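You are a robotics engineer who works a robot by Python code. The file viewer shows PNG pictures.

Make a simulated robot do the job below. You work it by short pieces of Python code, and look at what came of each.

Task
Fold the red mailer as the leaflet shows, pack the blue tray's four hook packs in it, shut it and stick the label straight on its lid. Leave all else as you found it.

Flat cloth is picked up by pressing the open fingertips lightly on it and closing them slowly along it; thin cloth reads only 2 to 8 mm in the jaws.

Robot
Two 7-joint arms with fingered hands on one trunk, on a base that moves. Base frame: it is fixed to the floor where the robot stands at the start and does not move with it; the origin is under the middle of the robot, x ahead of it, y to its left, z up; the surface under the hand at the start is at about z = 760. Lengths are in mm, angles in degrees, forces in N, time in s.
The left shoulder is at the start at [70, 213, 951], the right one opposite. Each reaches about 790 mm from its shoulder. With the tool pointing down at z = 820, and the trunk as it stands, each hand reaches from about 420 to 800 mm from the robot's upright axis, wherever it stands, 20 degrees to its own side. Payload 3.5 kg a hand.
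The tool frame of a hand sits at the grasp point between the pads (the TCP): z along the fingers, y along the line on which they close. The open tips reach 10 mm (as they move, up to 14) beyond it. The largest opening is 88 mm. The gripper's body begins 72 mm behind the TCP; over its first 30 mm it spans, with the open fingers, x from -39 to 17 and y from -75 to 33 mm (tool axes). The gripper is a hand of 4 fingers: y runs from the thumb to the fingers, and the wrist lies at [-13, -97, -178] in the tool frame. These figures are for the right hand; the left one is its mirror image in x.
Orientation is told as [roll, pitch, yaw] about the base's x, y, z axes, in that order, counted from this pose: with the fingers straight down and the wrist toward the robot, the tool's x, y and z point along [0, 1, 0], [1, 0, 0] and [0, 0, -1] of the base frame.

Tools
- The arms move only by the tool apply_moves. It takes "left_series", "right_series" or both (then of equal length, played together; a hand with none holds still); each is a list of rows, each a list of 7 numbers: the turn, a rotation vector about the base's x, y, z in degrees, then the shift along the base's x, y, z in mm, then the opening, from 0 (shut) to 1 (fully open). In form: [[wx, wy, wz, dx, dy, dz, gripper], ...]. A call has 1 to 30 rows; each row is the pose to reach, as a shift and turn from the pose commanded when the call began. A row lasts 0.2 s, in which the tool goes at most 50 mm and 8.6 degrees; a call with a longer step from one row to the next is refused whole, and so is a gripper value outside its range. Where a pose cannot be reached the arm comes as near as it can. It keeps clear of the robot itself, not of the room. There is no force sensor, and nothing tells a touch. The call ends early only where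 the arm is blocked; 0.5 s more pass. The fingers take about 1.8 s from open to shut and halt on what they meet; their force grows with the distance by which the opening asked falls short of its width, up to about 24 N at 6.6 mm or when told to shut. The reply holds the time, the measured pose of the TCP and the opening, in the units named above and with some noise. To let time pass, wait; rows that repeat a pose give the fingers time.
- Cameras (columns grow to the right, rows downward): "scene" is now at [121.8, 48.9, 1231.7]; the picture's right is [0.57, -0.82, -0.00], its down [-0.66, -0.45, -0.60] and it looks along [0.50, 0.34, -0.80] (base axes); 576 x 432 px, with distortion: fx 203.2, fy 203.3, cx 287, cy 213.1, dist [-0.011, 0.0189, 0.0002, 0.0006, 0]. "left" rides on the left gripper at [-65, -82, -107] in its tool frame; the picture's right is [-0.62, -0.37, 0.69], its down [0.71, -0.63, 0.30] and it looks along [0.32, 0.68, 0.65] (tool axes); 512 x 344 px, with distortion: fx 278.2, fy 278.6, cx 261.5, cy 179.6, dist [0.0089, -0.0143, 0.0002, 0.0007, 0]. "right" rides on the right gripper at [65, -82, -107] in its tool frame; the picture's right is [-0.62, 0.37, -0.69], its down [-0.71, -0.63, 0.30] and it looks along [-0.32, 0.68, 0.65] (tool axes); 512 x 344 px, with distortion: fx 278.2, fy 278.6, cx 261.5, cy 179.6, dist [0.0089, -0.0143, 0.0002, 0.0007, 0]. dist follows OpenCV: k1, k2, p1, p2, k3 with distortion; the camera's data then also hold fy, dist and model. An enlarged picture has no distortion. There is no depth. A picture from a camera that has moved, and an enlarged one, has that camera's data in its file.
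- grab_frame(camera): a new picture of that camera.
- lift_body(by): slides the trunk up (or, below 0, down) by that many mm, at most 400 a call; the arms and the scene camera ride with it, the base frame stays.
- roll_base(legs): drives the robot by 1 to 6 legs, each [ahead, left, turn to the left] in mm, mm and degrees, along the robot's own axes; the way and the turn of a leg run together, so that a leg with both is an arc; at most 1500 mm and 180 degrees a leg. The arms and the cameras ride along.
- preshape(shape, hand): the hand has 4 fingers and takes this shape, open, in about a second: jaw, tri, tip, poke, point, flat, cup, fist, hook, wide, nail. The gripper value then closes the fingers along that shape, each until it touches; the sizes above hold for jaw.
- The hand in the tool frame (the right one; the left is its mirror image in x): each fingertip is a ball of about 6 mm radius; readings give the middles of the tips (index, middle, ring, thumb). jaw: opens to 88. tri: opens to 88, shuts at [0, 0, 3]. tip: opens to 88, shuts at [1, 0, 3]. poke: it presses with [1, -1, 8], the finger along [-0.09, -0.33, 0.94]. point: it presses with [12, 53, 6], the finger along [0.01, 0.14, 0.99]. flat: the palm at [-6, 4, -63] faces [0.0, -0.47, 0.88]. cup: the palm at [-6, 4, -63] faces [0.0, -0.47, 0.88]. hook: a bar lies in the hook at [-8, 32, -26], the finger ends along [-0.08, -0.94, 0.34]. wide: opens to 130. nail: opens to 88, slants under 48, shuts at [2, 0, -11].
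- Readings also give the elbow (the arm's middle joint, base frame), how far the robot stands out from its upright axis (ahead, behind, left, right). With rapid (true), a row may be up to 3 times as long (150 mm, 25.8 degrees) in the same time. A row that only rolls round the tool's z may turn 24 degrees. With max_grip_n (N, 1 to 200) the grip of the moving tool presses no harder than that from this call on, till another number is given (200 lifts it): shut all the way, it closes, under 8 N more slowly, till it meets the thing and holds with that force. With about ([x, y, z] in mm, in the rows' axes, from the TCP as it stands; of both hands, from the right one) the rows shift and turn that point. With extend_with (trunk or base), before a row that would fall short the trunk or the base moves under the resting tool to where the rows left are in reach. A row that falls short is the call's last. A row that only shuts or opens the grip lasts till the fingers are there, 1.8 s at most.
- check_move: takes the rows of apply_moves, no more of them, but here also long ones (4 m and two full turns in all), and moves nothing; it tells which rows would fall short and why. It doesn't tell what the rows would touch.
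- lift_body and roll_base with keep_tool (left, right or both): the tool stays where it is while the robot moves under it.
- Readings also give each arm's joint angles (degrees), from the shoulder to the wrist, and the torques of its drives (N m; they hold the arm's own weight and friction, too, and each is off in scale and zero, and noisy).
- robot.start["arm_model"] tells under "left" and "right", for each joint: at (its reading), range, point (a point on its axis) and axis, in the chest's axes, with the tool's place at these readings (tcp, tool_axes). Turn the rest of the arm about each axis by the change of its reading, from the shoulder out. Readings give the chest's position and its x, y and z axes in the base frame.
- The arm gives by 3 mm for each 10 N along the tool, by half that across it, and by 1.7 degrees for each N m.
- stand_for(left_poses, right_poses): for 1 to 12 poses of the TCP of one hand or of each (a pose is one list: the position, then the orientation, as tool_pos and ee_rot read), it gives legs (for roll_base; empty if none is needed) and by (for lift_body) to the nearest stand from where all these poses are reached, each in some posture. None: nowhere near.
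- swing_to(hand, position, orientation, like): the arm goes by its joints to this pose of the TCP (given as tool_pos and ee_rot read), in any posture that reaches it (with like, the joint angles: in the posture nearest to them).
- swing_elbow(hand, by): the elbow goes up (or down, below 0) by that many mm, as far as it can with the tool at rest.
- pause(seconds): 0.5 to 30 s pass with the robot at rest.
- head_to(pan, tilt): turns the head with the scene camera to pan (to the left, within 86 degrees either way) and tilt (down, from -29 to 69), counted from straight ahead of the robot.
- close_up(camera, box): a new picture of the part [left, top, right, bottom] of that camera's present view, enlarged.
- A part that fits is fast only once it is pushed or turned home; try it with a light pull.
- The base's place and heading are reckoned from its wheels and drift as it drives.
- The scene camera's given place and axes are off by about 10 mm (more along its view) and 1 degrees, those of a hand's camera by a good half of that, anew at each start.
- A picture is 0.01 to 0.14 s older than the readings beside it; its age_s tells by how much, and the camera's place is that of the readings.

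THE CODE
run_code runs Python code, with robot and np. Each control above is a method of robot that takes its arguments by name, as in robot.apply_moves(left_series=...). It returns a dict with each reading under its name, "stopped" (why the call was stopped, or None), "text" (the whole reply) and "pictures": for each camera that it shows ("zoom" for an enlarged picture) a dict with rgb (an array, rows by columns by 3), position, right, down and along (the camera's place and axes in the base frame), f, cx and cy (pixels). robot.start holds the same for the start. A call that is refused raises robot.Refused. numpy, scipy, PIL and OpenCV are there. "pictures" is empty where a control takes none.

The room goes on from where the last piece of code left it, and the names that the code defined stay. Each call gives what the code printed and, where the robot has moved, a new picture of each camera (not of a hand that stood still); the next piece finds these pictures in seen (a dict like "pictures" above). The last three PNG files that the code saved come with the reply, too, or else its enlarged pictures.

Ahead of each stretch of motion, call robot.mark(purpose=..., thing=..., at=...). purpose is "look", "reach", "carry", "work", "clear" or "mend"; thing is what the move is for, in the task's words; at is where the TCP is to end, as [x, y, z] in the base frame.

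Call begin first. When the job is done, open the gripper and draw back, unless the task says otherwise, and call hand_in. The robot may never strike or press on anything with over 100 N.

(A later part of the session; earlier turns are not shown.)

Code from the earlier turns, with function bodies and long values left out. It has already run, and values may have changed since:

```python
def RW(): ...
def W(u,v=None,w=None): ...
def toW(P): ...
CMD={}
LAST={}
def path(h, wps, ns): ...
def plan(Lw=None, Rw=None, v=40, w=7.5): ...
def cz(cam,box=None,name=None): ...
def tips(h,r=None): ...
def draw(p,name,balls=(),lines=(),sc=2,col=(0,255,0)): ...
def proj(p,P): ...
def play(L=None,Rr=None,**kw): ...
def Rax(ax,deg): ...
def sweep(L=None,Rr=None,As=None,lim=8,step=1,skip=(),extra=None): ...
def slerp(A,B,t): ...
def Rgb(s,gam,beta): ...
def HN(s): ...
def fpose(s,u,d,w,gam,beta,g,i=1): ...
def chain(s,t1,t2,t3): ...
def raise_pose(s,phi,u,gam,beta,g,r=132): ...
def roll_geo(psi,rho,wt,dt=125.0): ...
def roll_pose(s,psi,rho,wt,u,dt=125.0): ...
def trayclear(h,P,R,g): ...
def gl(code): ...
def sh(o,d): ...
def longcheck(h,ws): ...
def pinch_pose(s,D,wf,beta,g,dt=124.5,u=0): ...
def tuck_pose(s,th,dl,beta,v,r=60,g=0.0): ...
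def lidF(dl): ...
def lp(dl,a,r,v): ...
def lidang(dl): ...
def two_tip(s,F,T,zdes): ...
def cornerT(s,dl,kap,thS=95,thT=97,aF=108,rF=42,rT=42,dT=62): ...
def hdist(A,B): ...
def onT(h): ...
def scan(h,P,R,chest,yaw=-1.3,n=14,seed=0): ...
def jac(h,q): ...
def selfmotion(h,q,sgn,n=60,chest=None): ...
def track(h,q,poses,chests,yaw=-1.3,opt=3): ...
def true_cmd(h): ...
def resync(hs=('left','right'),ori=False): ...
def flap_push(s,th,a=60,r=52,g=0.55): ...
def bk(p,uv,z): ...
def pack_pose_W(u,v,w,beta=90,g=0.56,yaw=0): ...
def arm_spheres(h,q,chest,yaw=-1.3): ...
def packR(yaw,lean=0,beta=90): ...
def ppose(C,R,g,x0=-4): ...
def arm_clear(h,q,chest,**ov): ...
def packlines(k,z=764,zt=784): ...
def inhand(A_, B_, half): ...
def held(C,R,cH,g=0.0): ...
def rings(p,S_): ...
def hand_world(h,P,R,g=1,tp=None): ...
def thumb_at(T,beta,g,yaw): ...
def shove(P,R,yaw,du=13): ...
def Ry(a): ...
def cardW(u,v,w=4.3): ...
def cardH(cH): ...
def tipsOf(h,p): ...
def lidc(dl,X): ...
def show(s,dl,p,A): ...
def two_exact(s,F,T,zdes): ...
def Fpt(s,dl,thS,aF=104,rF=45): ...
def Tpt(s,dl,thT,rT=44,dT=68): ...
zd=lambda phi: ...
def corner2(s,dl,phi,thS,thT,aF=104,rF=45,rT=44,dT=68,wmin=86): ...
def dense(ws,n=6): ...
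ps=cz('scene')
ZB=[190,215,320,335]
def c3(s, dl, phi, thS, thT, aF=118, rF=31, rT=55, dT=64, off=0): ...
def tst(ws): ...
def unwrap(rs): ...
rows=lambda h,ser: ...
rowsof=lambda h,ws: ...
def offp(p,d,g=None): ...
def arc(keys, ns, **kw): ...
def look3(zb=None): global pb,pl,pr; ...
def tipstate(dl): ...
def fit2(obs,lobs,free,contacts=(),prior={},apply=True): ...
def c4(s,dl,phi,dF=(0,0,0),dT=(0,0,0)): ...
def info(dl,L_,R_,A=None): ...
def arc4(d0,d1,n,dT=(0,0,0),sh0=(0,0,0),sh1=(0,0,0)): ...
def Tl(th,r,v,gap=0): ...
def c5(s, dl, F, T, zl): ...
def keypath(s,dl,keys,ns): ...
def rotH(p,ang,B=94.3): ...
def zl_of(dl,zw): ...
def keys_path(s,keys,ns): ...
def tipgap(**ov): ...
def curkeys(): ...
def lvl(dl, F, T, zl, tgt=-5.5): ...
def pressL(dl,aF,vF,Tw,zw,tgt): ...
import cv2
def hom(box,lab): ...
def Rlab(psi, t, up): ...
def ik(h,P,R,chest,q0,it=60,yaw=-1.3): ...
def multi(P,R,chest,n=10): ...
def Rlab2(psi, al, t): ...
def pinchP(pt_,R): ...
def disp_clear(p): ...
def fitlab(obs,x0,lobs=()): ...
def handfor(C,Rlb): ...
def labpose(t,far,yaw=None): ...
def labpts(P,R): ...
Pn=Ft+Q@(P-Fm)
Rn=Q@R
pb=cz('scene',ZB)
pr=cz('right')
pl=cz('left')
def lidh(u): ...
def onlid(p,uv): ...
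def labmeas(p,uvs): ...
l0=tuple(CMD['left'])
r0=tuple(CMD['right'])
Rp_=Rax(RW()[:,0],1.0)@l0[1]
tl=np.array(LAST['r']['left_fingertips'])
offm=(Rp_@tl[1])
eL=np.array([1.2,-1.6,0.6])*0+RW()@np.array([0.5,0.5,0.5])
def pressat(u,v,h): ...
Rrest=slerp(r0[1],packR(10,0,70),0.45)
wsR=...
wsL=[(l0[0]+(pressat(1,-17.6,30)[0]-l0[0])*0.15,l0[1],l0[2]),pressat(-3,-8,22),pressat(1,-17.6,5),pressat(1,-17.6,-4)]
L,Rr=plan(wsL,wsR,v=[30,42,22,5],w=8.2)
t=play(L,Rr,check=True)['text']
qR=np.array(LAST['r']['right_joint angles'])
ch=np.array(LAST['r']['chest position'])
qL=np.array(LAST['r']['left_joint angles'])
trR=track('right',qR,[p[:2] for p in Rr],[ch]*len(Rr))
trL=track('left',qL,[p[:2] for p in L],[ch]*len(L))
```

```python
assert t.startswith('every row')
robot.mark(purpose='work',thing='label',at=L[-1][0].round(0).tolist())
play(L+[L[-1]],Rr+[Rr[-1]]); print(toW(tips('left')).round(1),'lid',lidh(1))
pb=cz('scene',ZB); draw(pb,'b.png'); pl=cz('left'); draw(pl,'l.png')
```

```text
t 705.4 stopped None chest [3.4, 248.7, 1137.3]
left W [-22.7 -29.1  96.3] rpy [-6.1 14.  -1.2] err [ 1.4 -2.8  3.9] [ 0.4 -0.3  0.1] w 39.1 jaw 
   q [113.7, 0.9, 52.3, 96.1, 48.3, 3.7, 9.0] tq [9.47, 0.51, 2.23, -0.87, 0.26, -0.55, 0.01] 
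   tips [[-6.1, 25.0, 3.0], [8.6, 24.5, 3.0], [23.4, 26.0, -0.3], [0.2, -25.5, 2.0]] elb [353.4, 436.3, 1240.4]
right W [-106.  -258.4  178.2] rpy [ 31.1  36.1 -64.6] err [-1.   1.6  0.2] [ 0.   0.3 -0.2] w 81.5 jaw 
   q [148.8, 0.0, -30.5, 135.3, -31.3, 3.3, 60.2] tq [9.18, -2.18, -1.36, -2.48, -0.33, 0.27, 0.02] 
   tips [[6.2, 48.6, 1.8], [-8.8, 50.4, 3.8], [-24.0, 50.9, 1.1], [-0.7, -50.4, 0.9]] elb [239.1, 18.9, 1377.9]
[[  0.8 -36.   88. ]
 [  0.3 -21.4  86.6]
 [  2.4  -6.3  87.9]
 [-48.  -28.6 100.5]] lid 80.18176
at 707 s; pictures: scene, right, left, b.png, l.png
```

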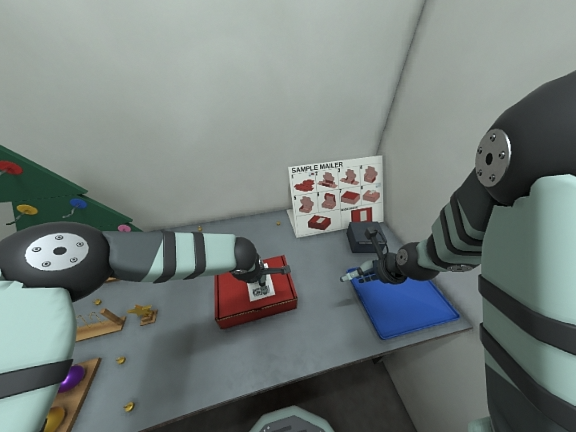

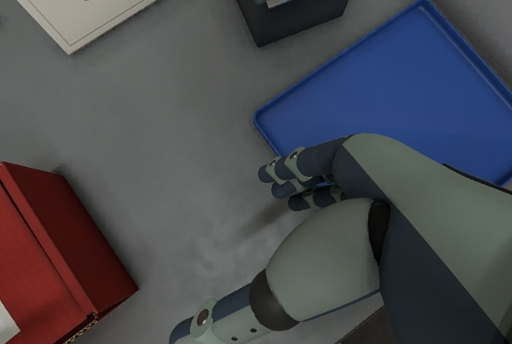

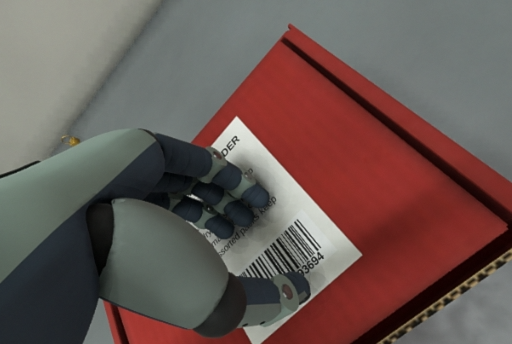

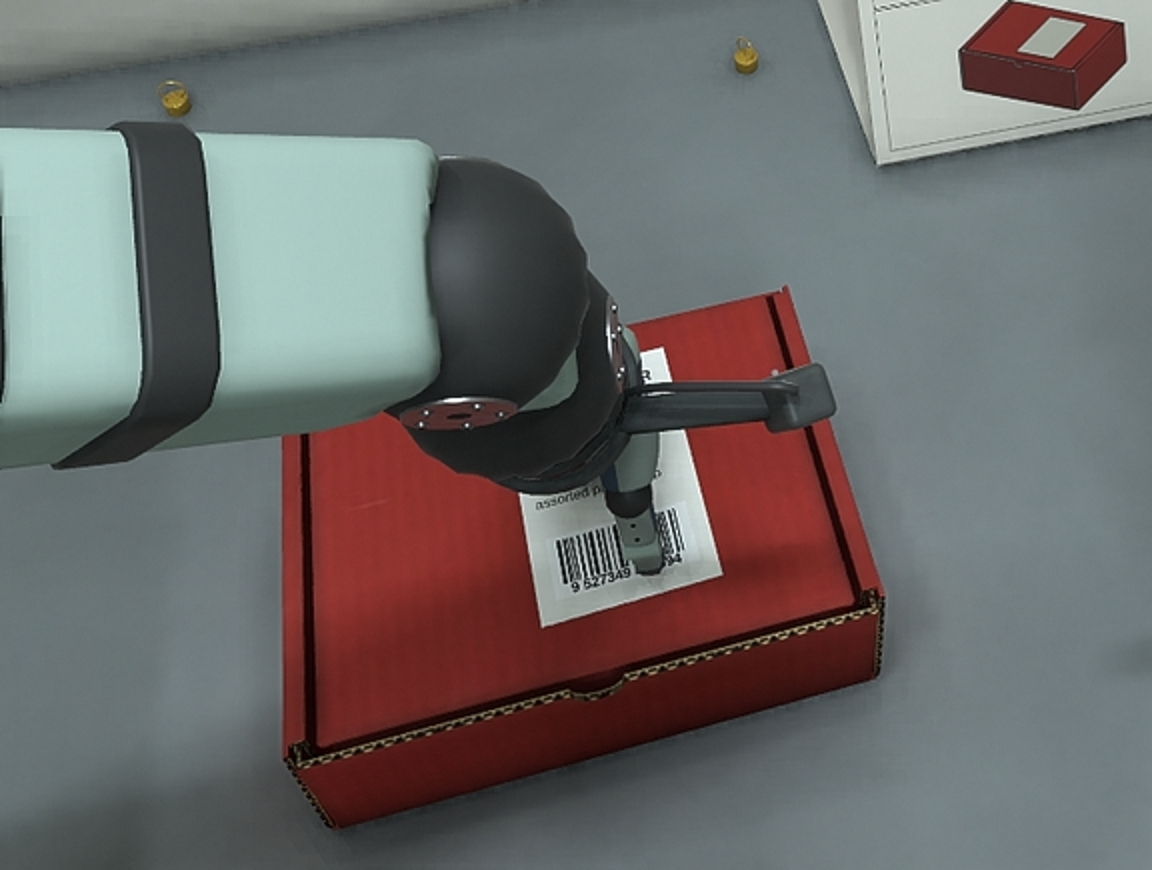

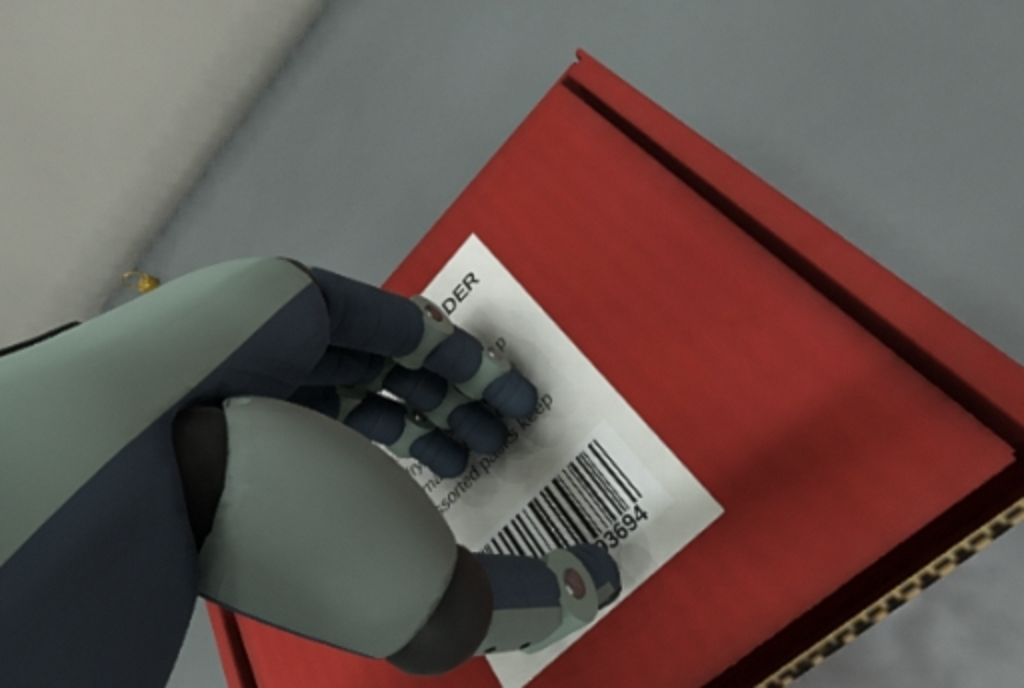

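```python
eL=RW()@np.array([1.0,-1.5,0.5]); L=[]; cur=(1,-17.6)
for u,v in [(45,0),(45,-35),(-43,-36),(-43,-2)]:
    L.append(pressat(*cur,8)); n=int(np.ceil(np.hypot(u-cur[0],v-cur[1])/46))
    for s_ in np.linspace(0,1,n+1)[1:]: L.append(pressat(cur[0]+(u-cur[0])*s_,cur[1]+(v-cur[1])*s_,10))
    L+=[pressat(u,v,2),pressat(u,v,-3.7),pressat(u,v,-3.7)]; cur=(u,v)
sweep(L,None,lim=8); print(len(L))
t=play(L,None,check=True)['text']; assert t.startswith('every row')
robot.mark(purpose='work',thing='label',at=L[-1][0].round(0).tolist())
play(L,None); print(toW(tips('left')).round(1))
l0=tuple(CMD['left']); Lrest=(W(-105,150,185),slerp(l0[1],packR(0,0,80),0.6),1.0)
L=path('left',[offp(l0,(0,0,12)),(l0[0]+RW()@np.array([-12,30,50]),l0[1],0.6),Lrest],[1,2,5])
sweep(L[1:],None,lim=15); t=play(L,None,check=True)['text']; assert t.startswith('every row')
robot.mark(purpose='clear',thing='label',at=Lrest[0].round(0).tolist())
play(L,None)
pb=cz('scene',ZB); draw(pb,'b.png'); ps=cz('scene'); draw(ps,'s.png')
```

```text
22 rows; closest (mm,row): {'l lid:tip': (-5, 4)}
22
every row is in reach
left fingertips at the last pose, as now bent (base frame): [[467.0, 234.0, 842.0], [466.0, 248.0, 840.0], [468.0, 262.0, 842.0], [418.0, 239.0, 855.0]]
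t 714.8 stopped None chest [3.5, 249.1, 1137.2]
left W [-66.3 -10.   94.4] rpy [-6.4 14.2 -1.2] err [ 2.4 -1.3  2.9] [ 0.1 -0.1  0.2] w 38.6 jaw 
   q [115.2, 4.9, 54.1, 108.9, 50.8, 9.8, 15.3] tq [10.51, 0.37, 3.07, -0.61, -0.07, -0.25, 0.03] 
   tips [[-6.1, 25.0, 3.0], [9.2, 23.4, 3.2], [23.4, 26.0, -0.3], [0.2, -25.5, 2.0]] elb [353.3, 454.7, 1246.5]
right W [-104.8 -258.3  177.4] rpy [ 31.1  36.1 -64.6] err [ 0.2  1.7 -0.6] [ 0.   0.3 -0.2] w 81.5 jaw 
   q [148.8, -0.1, -30.4, 135.2, -31.3, 3.3, 60.3] tq [8.24, -1.67, -1.1, -3.27, -0.37, 0.19, 0.04] 
   tips [[6.2, 48.6, 1.8], [-8.8, 50.4, 3.8], [-24.0, 50.9, 1.1], [-0.7, -50.4, 0.9]] elb [242.2, 18.0, 1375.8]
[[-42.8 -16.9  86. ]
 [-44.5  -1.7  84.6]
 [-41.2  12.8  85.8]
 [-91.5  -9.5  98.7]]
7 rows; closest (mm,row): {}
left hand would fall short: row 8 (row 8: joint 4 at its end (1 is at the shoulder); short by 4.0 mm and 0.0 degrees; the last pose is in reach with the trunk moved by 50.0 mm; with extend_with the robot looks for a place from which the rows are in reach)
left fingertips at the last pose, as now bent (base frame): [[427.0, 392.0, 940.0], [426.0, 406.0, 941.0], [428.0, 420.0, 942.0], [376.0, 396.0, 942.0]]
Traceback (most recent call last):
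  File "code267", line 12, in <module>
    sweep(L[1:],None,lim=15); t=play(L,None,check=True)['text']; assert t.startswith('every row')
                                                                        ~~~~~~~~~~~~^^^^^^^^^^^^^
AssertionError
at 716 s; pictures: scene, left
```

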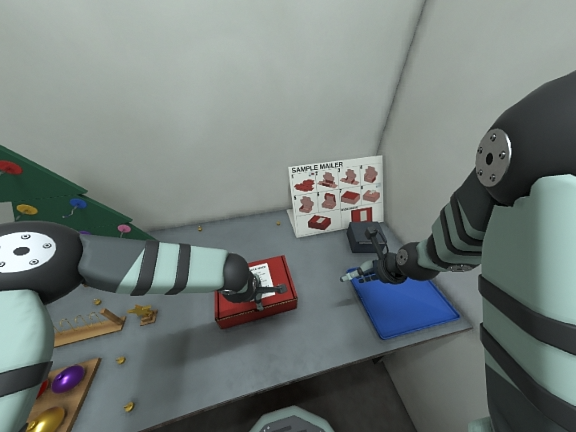

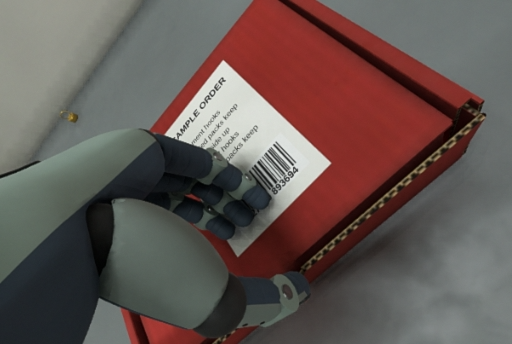

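```python
Lrest=(W(-70,175,190),l0[1],1.0)
L=path('left',[offp(l0,(0,0,12)),(l0[0]+RW()@np.array([-2,30,50]),l0[1],0.6),Lrest],[1,2,5])
sweep(L[1:],None,lim=15); t=play(L,None,check=True)['text']; assert t.startswith('every row')
robot.mark(purpose='clear',thing='label',at=Lrest[0].round(0).tolist())
play(L,None)
pb=cz('scene',ZB); draw(pb,'b.png'); ps=cz('scene'); draw(ps,'s.png'); pl=cz('left'); draw(pl,'l.png')
```

```text
7 rows; closest (mm,row): {}
every row is in reach
left fingertips at the last pose, as now bent (base frame): [[460.0, 418.0, 940.0], [459.0, 432.0, 939.0], [461.0, 446.0, 940.0], [411.0, 422.0, 954.0]]
t 720.5 stopped None chest [4.2, 250.0, 1137.1]
left W [-68.9 176.6 187.5] rpy [-6.4 14.8 -1.4] err [ 1.1  1.6 -2.5] [ 0.1  0.5 -0. ] w 82.6 jaw 
   q [136.2, 43.0, 47.1, 126.7, 54.6, 0.1, -7.8] tq [9.85, -3.11, 4.74, -2.48, -0.13, 0.29, 0.05] 
   tips [[-5.8, 48.7, 2.5], [9.1, 49.3, 2.1], [23.3, 49.6, 0.5], [0.5, -49.7, 1.6]] elb [253.7, 642.5, 1290.8]
right W [-104.  -258.8  176.9] rpy [ 31.   36.  -64.6] err [ 1.   1.2 -1.1] [-0.1  0.3 -0.2] w 81.5 jaw 
   q [148.8, -0.1, -30.4, 135.2, -31.3, 3.2, 60.4] tq [8.2, -2.06, -1.18, -2.83, -0.34, 0.28, -0.01] 
   tips [[6.2, 48.6, 1.8], [-8.8, 50.4, 3.8], [-24.0, 50.9, 1.1], [-0.7, -50.4, 0.9]] elb [242.2, 18.0, 1375.8]
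at 723 s; pictures: scene, left, b.png, s.png, l.png
```

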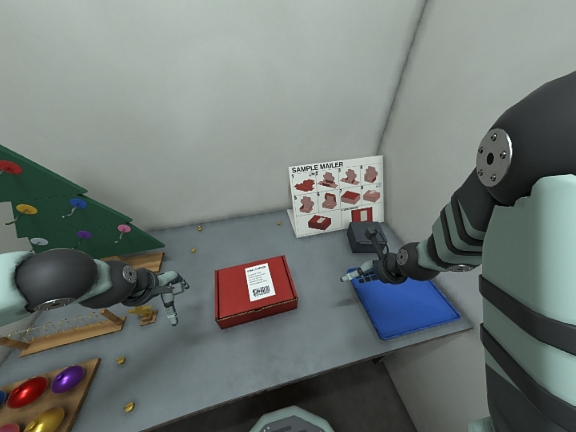

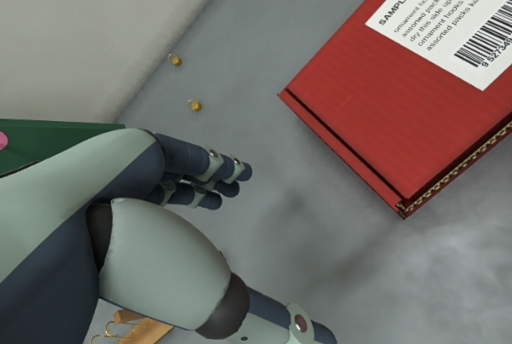

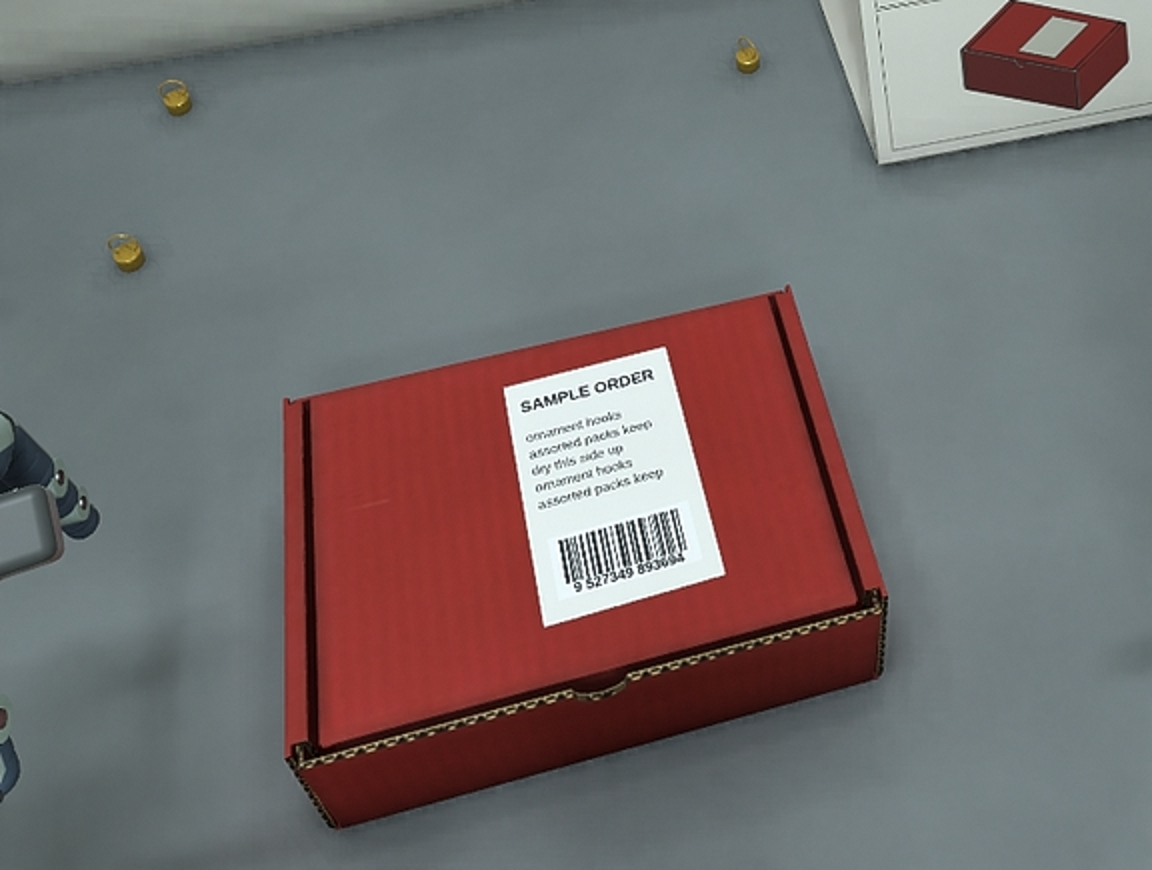

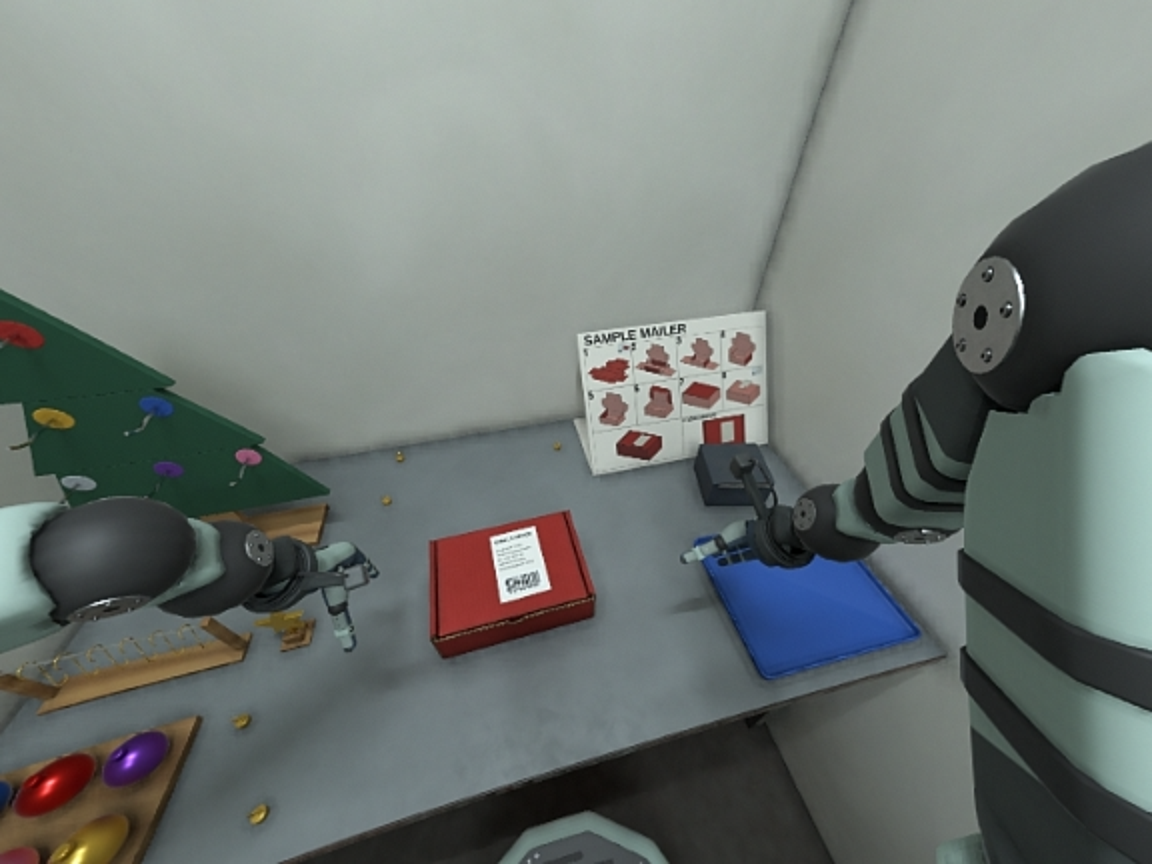

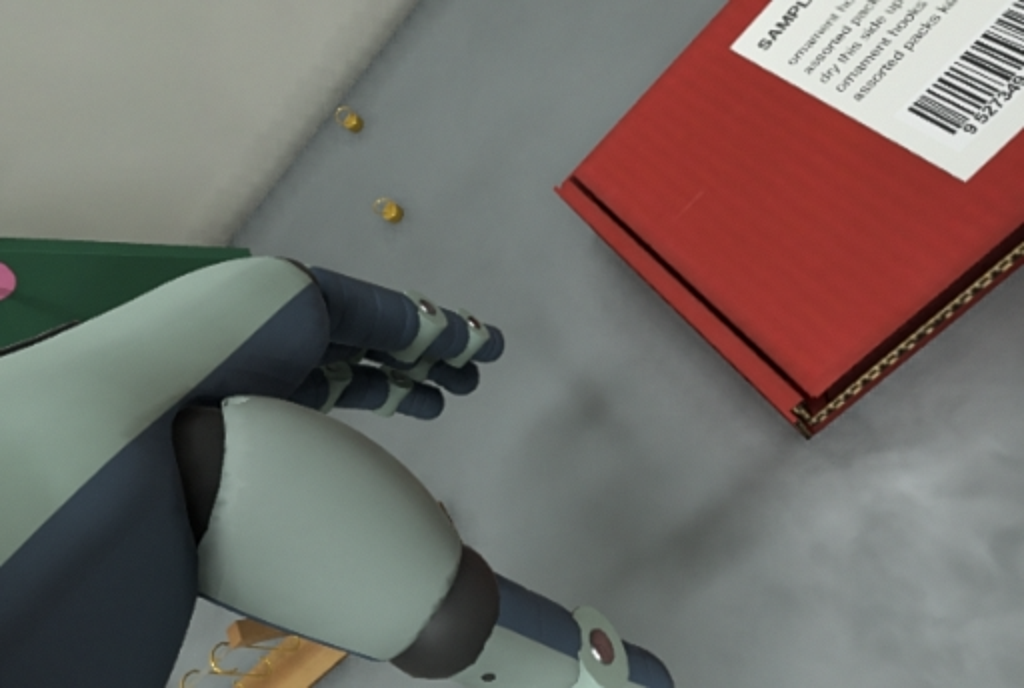

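```python
pb0=pb; r=robot.pause(seconds=4); LAST['r']=r
pb=cz('scene',ZB); draw(pb,'b.png')
print('picture change',np.abs(pb['rgb'].astype(float)-pb0['rgb'].astype(float))[140:420,135:450].mean().round(2))
g_=pb['rgb'].astype(float); m=((g_.min(2)>170)).astype(np.uint8); m[:150]=0; m[:,:230]=0; m[:,380:]=0
c=max(cv2.findContours(m,cv2.RETR_EXTERNAL,cv2.CHAIN_APPROX_NONE)[0],key=cv2.contourArea)[:,0]
q=np.array([onlid(pb,(2*x+0.5,2*y+0.5)) for x,y in c]); print('label rect on lid (centre,size,angle)',cv2.minAreaRect(q.astype(np.float32)))
ps=cz('scene')
for n,(x,y) in dict(c1=(312,580),c2=(418,635),c3=(765,487),c4=(880,468),c5=(838,112),star=(516,586)).items(): print(n,(proj(ps,np.array([x,y,765.]))[0]*2+0.5).round(0))
draw(ps,'s.png',lines=[[np.array([x-8,y,765.]),np.array([x+8,y,765.])] for x,y in [(312,580),(418,635),(765,487),(880,468),(838,112),(516,586)]]+[[np.array([292,-82,770.]),np.array([530,-82,770.]),np.array([530,-370,770.]),np.array([292,-370,770.]),np.array([292,-82,770.])]])
```

```text
picture change 2.65
label rect on lid (centre,size,angle) ((1.3736610412597656, -17.431983947753906), (114.52703094482422, 76.28324890136719), 1.6308192014694214)
c1 [256. 812.]
c2 [240. 718.]
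c3 [384. 498.]
c4 [398. 457.]
c5 [555. 443.]
star [300. 633.]
at 732 s; pictures: scene, b.png, s.png
```

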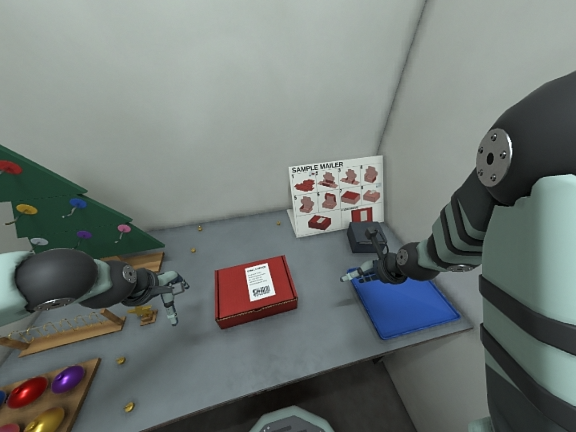

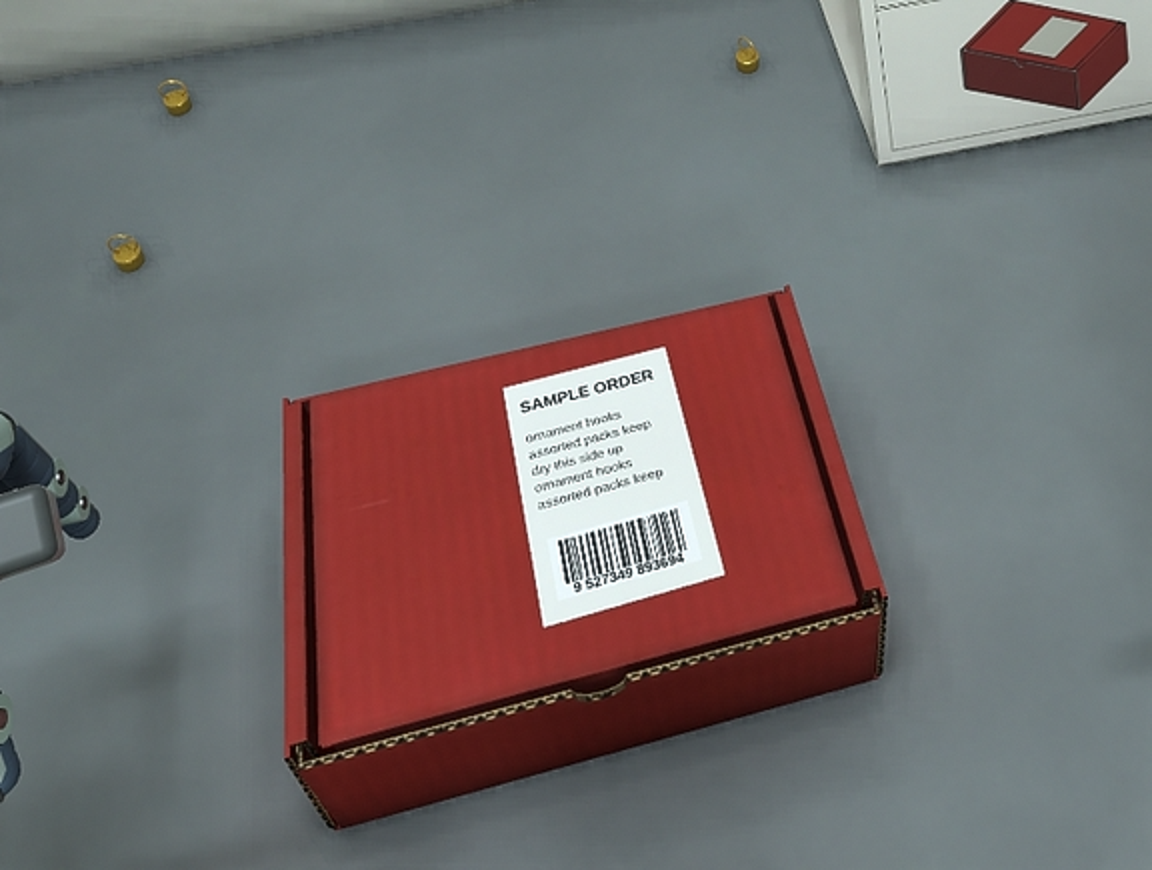

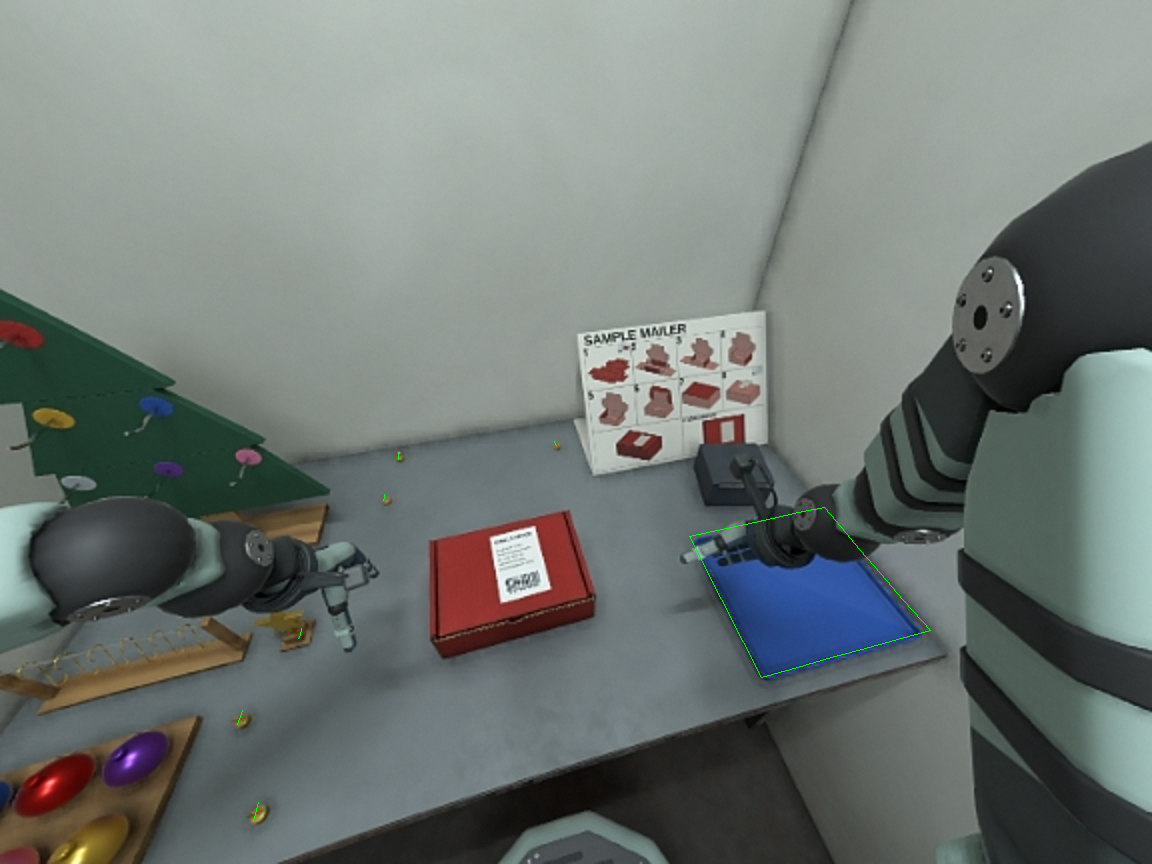

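Request:
hand_in()

```text
Handed in.
```

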